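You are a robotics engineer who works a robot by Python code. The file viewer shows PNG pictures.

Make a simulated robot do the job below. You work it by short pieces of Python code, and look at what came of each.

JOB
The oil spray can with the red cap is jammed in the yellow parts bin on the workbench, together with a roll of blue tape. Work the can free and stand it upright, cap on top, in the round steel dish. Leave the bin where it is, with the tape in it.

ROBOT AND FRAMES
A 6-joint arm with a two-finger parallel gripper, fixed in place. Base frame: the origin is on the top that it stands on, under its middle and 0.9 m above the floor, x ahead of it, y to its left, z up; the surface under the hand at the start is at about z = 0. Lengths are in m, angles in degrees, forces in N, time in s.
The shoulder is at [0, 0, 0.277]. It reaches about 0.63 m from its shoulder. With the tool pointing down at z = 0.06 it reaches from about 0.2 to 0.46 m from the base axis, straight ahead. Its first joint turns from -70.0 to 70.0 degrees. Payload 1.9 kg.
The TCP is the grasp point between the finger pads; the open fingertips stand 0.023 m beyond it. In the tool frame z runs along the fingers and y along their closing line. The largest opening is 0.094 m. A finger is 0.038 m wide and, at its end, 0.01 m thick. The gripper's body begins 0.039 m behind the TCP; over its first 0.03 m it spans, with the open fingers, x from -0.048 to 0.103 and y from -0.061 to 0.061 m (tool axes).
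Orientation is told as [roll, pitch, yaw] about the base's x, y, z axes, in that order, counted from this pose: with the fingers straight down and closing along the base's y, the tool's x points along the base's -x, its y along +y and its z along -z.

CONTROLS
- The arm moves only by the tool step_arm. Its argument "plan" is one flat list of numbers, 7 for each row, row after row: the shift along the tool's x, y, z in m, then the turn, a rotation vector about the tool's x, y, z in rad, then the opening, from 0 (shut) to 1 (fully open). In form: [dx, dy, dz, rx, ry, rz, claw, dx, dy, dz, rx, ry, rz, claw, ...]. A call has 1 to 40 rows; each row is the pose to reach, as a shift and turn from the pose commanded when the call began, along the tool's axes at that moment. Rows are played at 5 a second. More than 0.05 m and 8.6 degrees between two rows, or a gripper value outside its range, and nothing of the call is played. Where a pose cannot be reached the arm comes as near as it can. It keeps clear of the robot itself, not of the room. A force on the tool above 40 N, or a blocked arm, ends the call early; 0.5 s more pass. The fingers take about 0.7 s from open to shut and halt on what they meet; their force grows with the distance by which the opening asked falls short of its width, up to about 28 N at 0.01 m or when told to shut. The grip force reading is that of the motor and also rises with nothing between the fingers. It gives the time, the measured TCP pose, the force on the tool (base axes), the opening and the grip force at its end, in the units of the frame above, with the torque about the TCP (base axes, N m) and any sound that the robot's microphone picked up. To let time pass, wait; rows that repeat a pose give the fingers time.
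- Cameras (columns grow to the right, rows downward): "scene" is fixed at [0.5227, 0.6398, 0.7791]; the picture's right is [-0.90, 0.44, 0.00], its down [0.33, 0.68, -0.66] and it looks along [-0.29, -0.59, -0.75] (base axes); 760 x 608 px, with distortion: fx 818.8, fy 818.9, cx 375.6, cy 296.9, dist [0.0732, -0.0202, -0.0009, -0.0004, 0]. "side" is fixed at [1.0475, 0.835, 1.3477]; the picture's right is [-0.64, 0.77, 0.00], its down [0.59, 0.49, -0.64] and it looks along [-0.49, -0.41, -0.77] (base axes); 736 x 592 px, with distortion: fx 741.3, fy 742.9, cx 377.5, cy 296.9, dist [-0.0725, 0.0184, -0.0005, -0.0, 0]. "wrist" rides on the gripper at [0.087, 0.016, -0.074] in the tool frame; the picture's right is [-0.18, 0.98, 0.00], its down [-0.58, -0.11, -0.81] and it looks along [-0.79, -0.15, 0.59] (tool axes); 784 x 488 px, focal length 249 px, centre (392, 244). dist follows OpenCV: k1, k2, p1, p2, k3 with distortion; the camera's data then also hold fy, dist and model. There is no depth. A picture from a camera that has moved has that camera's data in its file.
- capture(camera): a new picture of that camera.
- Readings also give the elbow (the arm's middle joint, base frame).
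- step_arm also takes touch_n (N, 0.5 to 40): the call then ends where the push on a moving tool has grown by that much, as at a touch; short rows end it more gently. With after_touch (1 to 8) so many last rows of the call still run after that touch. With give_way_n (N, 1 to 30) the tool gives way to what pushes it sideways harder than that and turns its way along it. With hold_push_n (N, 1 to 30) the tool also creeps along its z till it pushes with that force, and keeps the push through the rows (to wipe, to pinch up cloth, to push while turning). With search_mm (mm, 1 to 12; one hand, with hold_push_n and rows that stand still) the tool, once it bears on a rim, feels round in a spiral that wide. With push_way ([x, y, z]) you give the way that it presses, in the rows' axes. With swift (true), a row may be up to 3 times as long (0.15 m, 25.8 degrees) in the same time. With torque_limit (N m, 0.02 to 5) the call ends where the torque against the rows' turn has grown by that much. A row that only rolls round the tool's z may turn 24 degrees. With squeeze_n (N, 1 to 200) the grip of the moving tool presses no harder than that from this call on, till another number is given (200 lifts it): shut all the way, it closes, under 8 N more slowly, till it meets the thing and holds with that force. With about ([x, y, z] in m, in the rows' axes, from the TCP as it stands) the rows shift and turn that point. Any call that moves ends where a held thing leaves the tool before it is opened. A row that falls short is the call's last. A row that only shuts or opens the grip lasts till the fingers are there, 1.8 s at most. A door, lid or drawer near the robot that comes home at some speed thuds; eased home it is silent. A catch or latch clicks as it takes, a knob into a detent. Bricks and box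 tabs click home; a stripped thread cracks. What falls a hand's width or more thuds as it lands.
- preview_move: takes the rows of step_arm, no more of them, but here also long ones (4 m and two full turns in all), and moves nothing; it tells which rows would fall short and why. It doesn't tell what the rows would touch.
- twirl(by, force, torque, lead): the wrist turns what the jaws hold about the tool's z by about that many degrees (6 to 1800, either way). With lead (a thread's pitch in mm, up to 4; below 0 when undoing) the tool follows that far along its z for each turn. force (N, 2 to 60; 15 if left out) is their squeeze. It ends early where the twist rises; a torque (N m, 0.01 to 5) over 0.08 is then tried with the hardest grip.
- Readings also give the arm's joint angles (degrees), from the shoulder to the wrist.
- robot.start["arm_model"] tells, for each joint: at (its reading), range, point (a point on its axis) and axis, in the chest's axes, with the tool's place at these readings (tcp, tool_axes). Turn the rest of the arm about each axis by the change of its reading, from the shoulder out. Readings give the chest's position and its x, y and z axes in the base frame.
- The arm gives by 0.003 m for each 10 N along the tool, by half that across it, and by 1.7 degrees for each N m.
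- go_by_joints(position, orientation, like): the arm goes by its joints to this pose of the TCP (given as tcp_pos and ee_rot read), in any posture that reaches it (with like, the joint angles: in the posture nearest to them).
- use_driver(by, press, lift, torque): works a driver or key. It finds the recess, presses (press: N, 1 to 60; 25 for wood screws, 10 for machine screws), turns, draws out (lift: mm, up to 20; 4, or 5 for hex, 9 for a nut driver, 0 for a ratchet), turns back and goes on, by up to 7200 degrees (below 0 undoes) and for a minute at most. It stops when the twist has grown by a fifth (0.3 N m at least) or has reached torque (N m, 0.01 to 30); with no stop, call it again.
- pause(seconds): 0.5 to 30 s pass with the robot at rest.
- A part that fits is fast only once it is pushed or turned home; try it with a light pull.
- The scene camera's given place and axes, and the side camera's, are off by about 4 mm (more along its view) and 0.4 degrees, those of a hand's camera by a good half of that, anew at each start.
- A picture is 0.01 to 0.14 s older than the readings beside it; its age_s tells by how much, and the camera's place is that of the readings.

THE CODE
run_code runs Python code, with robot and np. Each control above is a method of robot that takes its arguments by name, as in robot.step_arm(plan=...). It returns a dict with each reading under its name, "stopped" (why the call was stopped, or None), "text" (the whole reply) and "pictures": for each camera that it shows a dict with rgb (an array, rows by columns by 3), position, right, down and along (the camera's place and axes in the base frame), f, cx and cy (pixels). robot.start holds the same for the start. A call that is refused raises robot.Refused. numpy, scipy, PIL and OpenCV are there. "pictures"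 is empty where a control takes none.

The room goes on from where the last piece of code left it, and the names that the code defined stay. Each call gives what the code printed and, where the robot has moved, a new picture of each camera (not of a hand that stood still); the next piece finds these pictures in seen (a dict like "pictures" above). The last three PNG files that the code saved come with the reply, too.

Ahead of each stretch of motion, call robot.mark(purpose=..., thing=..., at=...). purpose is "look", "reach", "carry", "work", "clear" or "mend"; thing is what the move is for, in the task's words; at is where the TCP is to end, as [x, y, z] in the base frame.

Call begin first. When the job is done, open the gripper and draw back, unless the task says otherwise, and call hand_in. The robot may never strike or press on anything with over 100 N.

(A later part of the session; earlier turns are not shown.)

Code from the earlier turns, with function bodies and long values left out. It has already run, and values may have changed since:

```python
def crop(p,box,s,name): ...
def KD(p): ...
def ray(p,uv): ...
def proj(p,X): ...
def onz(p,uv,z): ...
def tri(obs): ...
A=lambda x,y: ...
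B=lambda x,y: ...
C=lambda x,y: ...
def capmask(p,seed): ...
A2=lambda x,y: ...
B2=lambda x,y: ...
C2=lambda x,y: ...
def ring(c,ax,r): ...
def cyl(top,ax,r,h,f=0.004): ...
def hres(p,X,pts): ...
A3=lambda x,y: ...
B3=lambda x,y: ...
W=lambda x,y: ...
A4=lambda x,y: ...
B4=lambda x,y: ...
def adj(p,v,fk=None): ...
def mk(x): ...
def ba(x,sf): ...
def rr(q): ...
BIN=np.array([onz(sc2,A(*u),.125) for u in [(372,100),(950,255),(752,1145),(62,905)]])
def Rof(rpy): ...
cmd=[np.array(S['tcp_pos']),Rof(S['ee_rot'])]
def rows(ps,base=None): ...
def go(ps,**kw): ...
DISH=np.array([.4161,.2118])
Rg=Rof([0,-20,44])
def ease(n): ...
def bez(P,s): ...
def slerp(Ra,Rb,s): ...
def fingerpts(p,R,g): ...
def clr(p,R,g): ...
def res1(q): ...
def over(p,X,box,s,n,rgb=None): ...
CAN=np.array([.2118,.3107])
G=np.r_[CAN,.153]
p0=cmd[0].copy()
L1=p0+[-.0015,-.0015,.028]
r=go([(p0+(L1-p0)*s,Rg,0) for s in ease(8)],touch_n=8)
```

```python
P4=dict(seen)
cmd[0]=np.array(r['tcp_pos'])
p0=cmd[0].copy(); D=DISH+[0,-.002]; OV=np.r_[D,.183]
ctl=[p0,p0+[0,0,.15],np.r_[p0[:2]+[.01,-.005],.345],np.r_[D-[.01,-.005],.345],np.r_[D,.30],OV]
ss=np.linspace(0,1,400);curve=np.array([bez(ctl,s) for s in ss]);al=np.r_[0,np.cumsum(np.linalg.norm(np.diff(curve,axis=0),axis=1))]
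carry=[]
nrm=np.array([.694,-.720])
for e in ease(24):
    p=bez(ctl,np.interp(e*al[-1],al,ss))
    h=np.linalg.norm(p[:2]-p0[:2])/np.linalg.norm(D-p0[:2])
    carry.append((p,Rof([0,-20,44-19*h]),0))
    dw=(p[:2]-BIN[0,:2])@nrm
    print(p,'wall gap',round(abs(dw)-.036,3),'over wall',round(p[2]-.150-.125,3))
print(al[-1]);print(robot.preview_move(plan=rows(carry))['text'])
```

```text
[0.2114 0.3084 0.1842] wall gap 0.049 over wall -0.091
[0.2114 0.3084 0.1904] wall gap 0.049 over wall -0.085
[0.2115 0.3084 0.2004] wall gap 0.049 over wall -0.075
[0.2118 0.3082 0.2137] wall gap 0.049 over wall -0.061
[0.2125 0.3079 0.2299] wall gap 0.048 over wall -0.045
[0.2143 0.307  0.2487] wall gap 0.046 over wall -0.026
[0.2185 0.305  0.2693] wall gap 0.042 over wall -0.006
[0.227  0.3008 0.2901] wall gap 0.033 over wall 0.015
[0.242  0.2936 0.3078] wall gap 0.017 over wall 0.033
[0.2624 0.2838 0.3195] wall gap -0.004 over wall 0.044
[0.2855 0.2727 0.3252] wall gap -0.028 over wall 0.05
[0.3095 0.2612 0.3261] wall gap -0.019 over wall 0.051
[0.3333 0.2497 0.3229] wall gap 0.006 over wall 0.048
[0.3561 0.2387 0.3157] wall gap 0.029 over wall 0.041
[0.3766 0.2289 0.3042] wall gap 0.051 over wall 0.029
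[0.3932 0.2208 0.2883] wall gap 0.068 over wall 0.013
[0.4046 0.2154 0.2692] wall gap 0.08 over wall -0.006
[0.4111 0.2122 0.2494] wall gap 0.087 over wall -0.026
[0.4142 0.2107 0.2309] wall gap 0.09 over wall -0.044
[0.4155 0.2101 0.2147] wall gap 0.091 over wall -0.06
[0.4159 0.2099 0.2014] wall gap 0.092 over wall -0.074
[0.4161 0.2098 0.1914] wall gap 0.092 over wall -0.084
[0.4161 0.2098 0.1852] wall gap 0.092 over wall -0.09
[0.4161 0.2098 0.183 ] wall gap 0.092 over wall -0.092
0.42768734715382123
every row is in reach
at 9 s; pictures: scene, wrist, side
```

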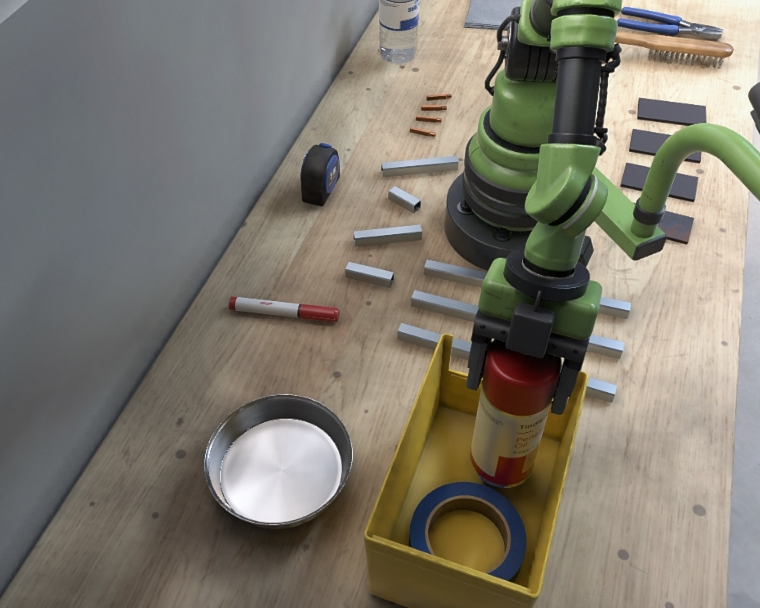

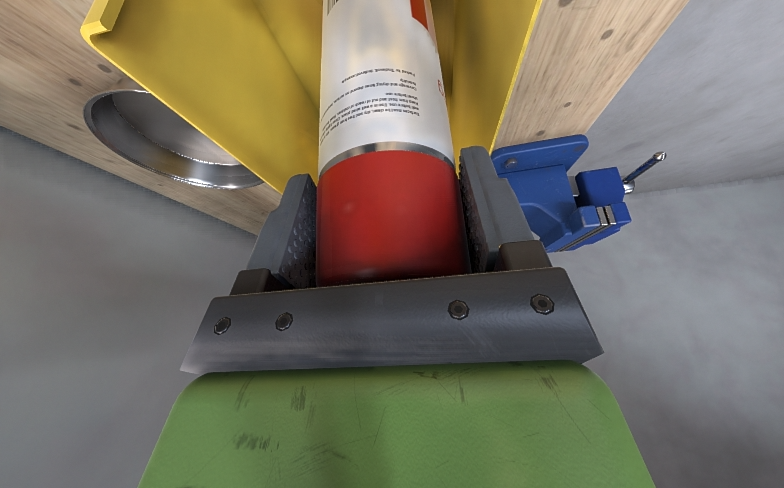

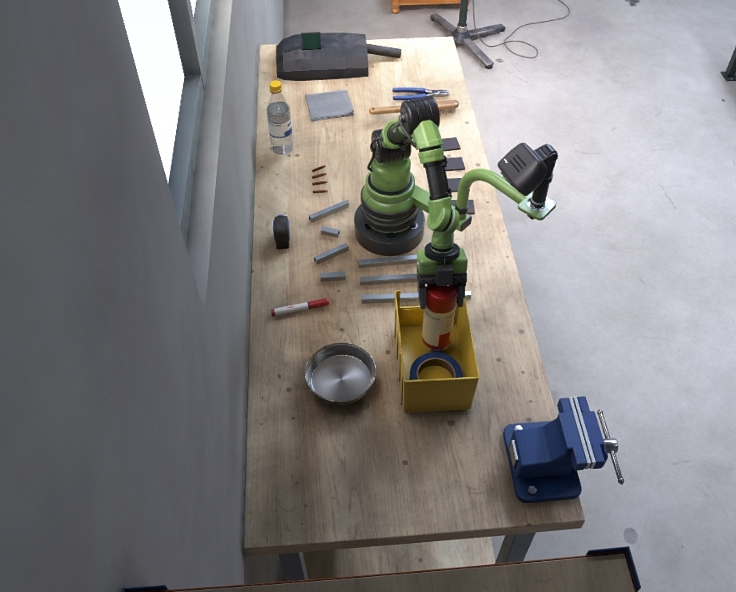

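```python
robot.mark(purpose='carry',thing='oil spray can with the red cap',at=[float(D[0]),float(D[1]),.161])
r=go(carry)
```

```text
t: 14.2
tcp_pos: [0.4162, 0.2104, 0.1821]
ee_rot: [-0.2, -19.9, 25.4]
force: [-0.2, -0.1, -3.6]
torque: [0.03, 0.01, 0.0]
width: 0.0656
grasp_force: 27.9
joint angles: [-27.0, 52.7, 0.0, 65.4, -13.9, 48.9, -10.4]
elbow: [0.1964, 0.099, 0.413]
joints allow a turn about the tool's z of: [180.0, -160.0]
chest position: [0.0006, -0.0006, 0.2776]
chest axes: [[1.0, 0.0, 0.0], [0.0, 1.0, 0.0], [0.0, 0.0, 1.0]]
at 14 s; pictures: scene, wrist, side
```

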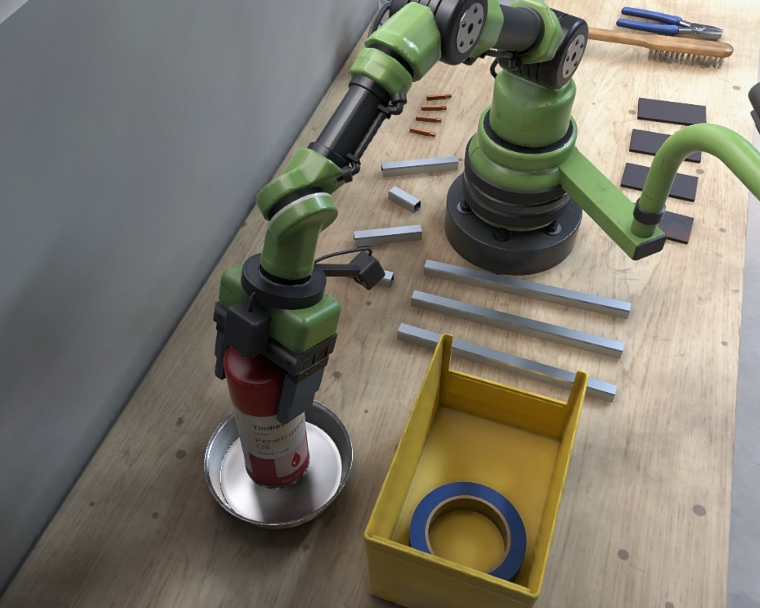

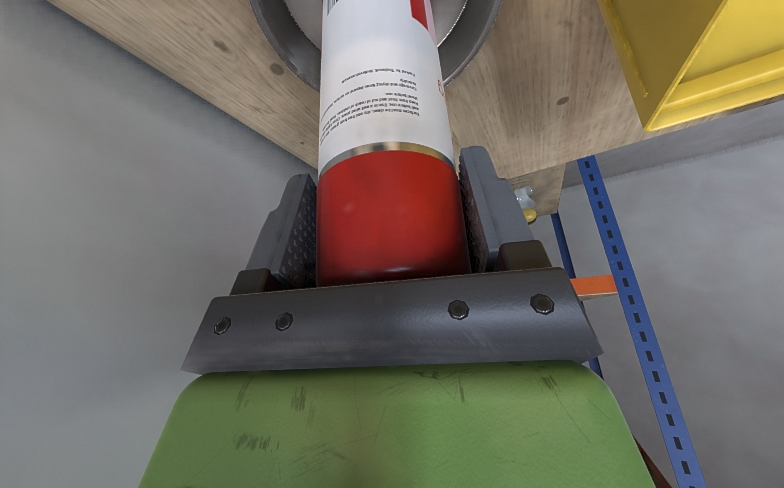

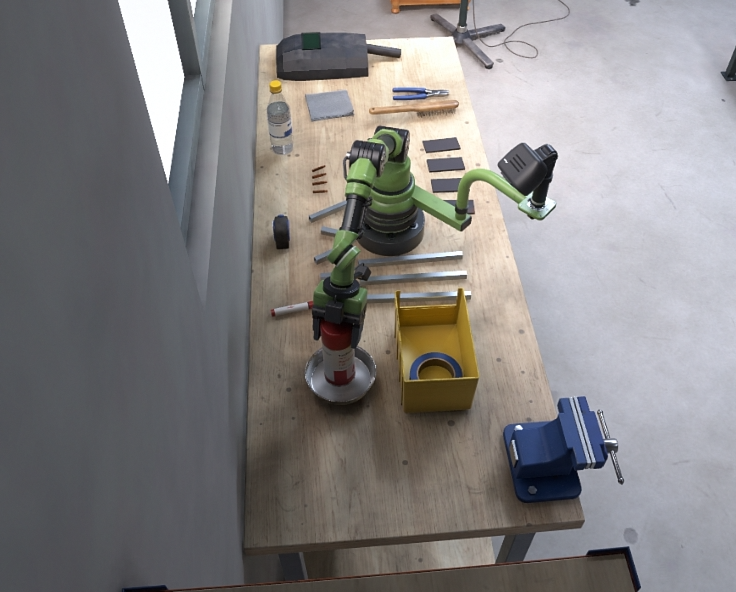

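```python
robot.mark(purpose='carry',thing='oil spray can with the red cap',at=[float(D[0]),float(D[1]),.161])
Rp=cmd[1]
zs=[.179,.174,.170,.167]+list(np.arange(.165,.152,-.0012))
r=go([(np.r_[D,z],Rp,0) for z in zs],touch_n=2.5)
```

```text
t: 16.4
tcp_pos: [0.4153, 0.2113, 0.1638]
ee_rot: [-0.2, -19.9, 25.4]
force: [1.5, 0.4, -4.3]
torque: [0.01, -0.01, 0.0]
width: 0.0656
grasp_force: 27.9
joint angles: [-27.0, 54.7, 0.0, 67.2, -12.8, 44.5, -9.0]
elbow: [0.2003, 0.1032, 0.4072]
joints allow a turn about the tool's z of: [180.0, -160.0]
chest position: [0.0006, -0.0006, 0.2776]
chest axes: [[1.0, 0.0, 0.0], [0.0, 1.0, 0.0], [0.0, 0.0, 1.0]]
stopped in row 9: the force on the tool changed by as much as was asked; the commanded pose now lies on the row's line, as far along as the tool got
at 16 s; pictures: scene, wrist, side
```

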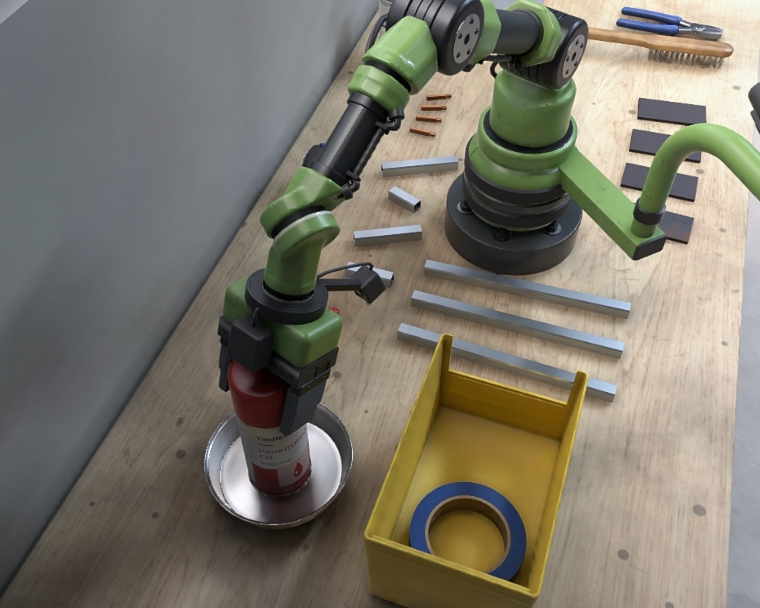

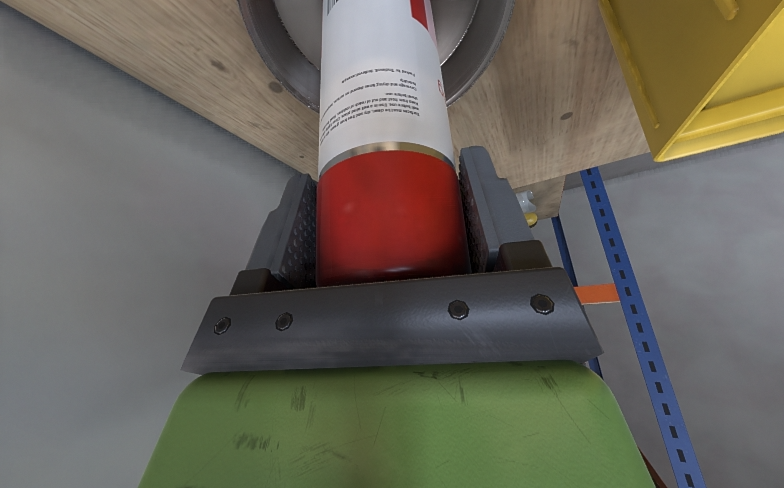

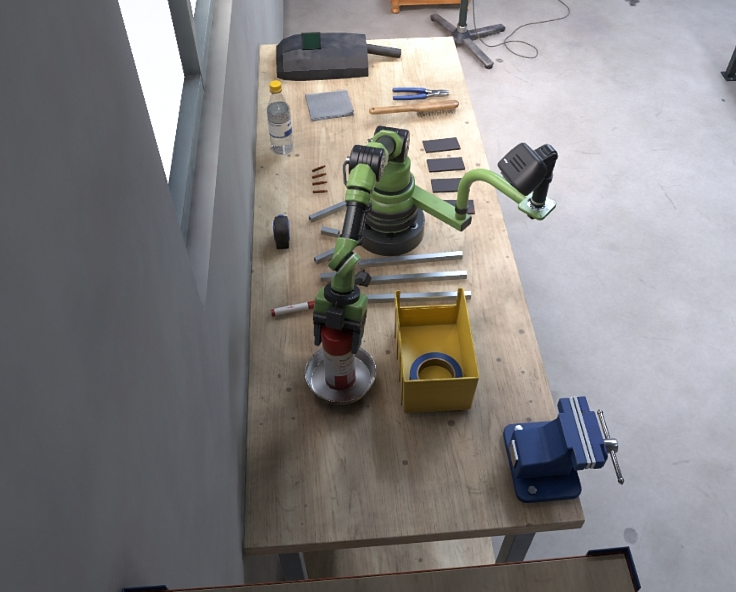

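```python
p0=cmd[0].copy();Rp=cmd[1]
robot.mark(purpose='carry',thing='oil spray can with the red cap',at=[float(v) for v in p0-[0,0,.002]])
r=go([(p0-[0,0,d],Rp,0) for d in (.0007,.0014,.002)])
```

```text
t: 17.1
tcp_pos: [0.4155, 0.2114, 0.1637]
ee_rot: [-0.1, -19.9, 25.4]
force: [0.4, -0.7, 0.3]
torque: [0.01, 0.09, 0.03]
width: 0.0656
grasp_force: 28.2
joint angles: [-27.0, 54.7, 0.0, 67.1, -12.7, 44.5, -9.0]
elbow: [0.2003, 0.1032, 0.4072]
joints allow a turn about the tool's z of: [180.0, -160.0]
chest position: [0.0006, -0.0006, 0.2776]
chest axes: [[1.0, 0.0, 0.0], [0.0, 1.0, 0.0], [0.0, 0.0, 1.0]]
at 17 s; pictures: scene, wrist, side
```

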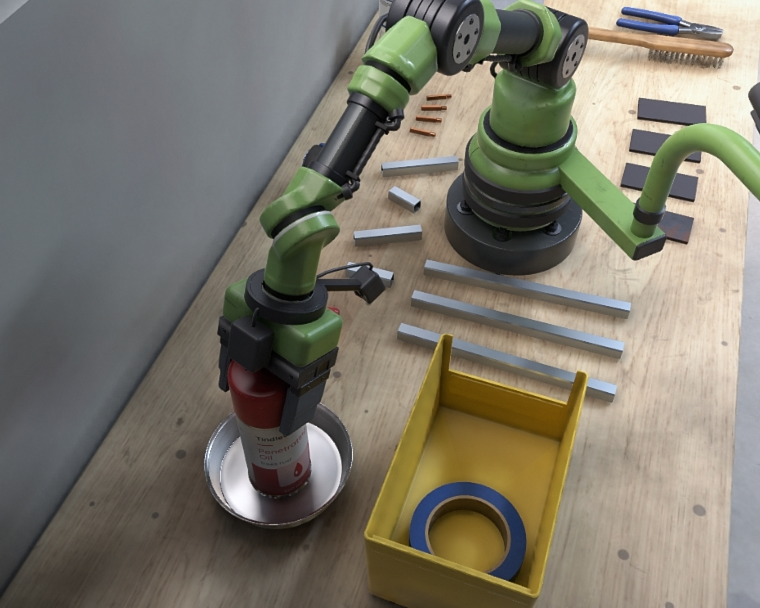

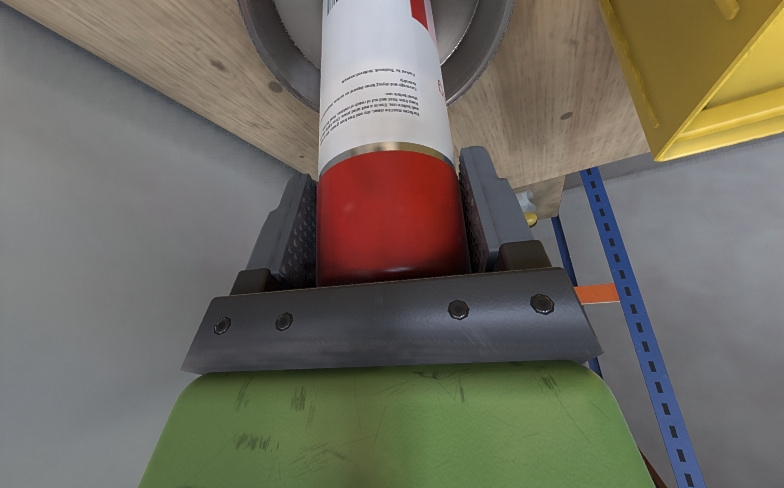

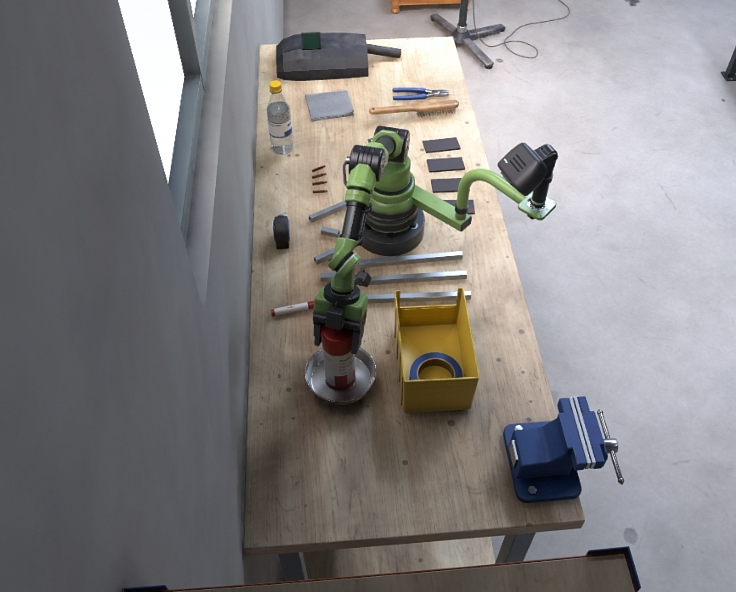

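```python
p0=cmd[0].copy();Rp=cmd[1];E=p0-Rp[:,2]*.14
robot.mark(purpose='clear',thing='oil spray can with the red cap',at=[float(v) for v in E])
r=go([(p0,Rp,1)]+[(p0+(E-p0)*s,Rp,1) for s in ease(9)])
```

```text
t: 20.3
tcp_pos: [0.3712, 0.1881, 0.2917]
ee_rot: [-0.1, -19.9, 25.4]
force: [-0.4, -0.4, 0.6]
torque: [0.01, -0.02, 0.03]
width: 0.0936
grasp_force: 0.0
joint angles: [-27.2, 32.5, 0.0, 73.5, -18.2, 63.5, -14.8]
elbow: [0.1409, 0.0745, 0.4809]
joints allow a turn about the tool's z of: [180.0, -150.0]
chest position: [0.0006, -0.0006, 0.2776]
chest axes: [[1.0, 0.0, 0.0], [0.0, 1.0, 0.0], [0.0, 0.0, 1.0]]
at 20 s; pictures: scene, wrist, side
```

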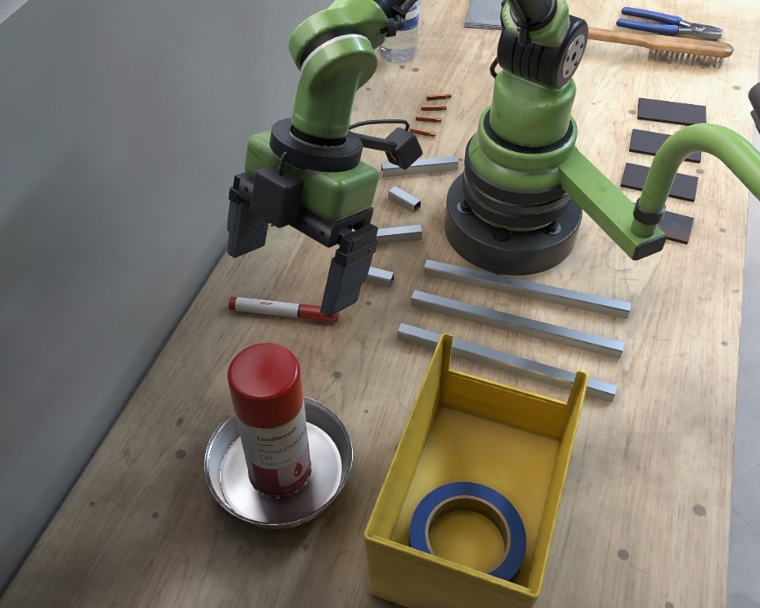

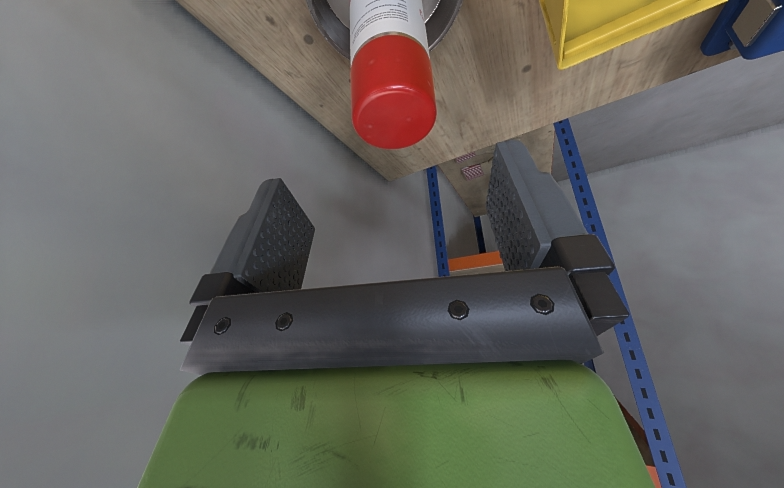

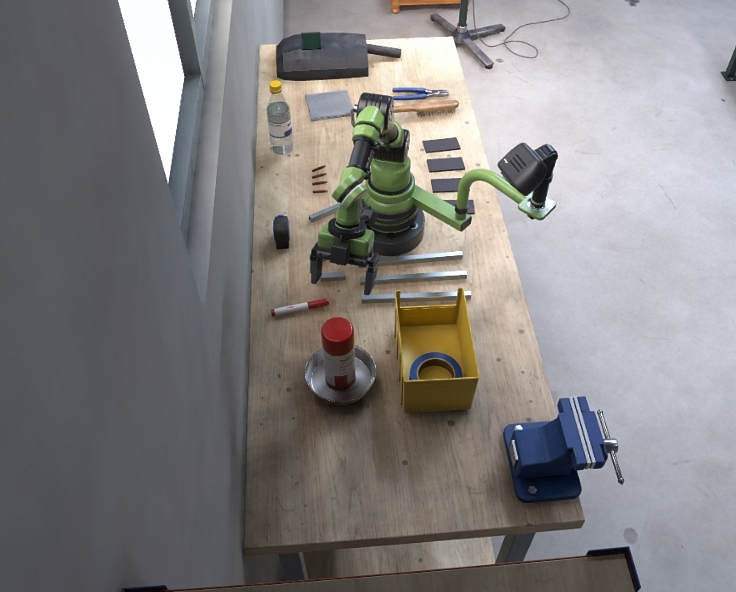

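Request:
hand_in()

```text
Handed in.
```

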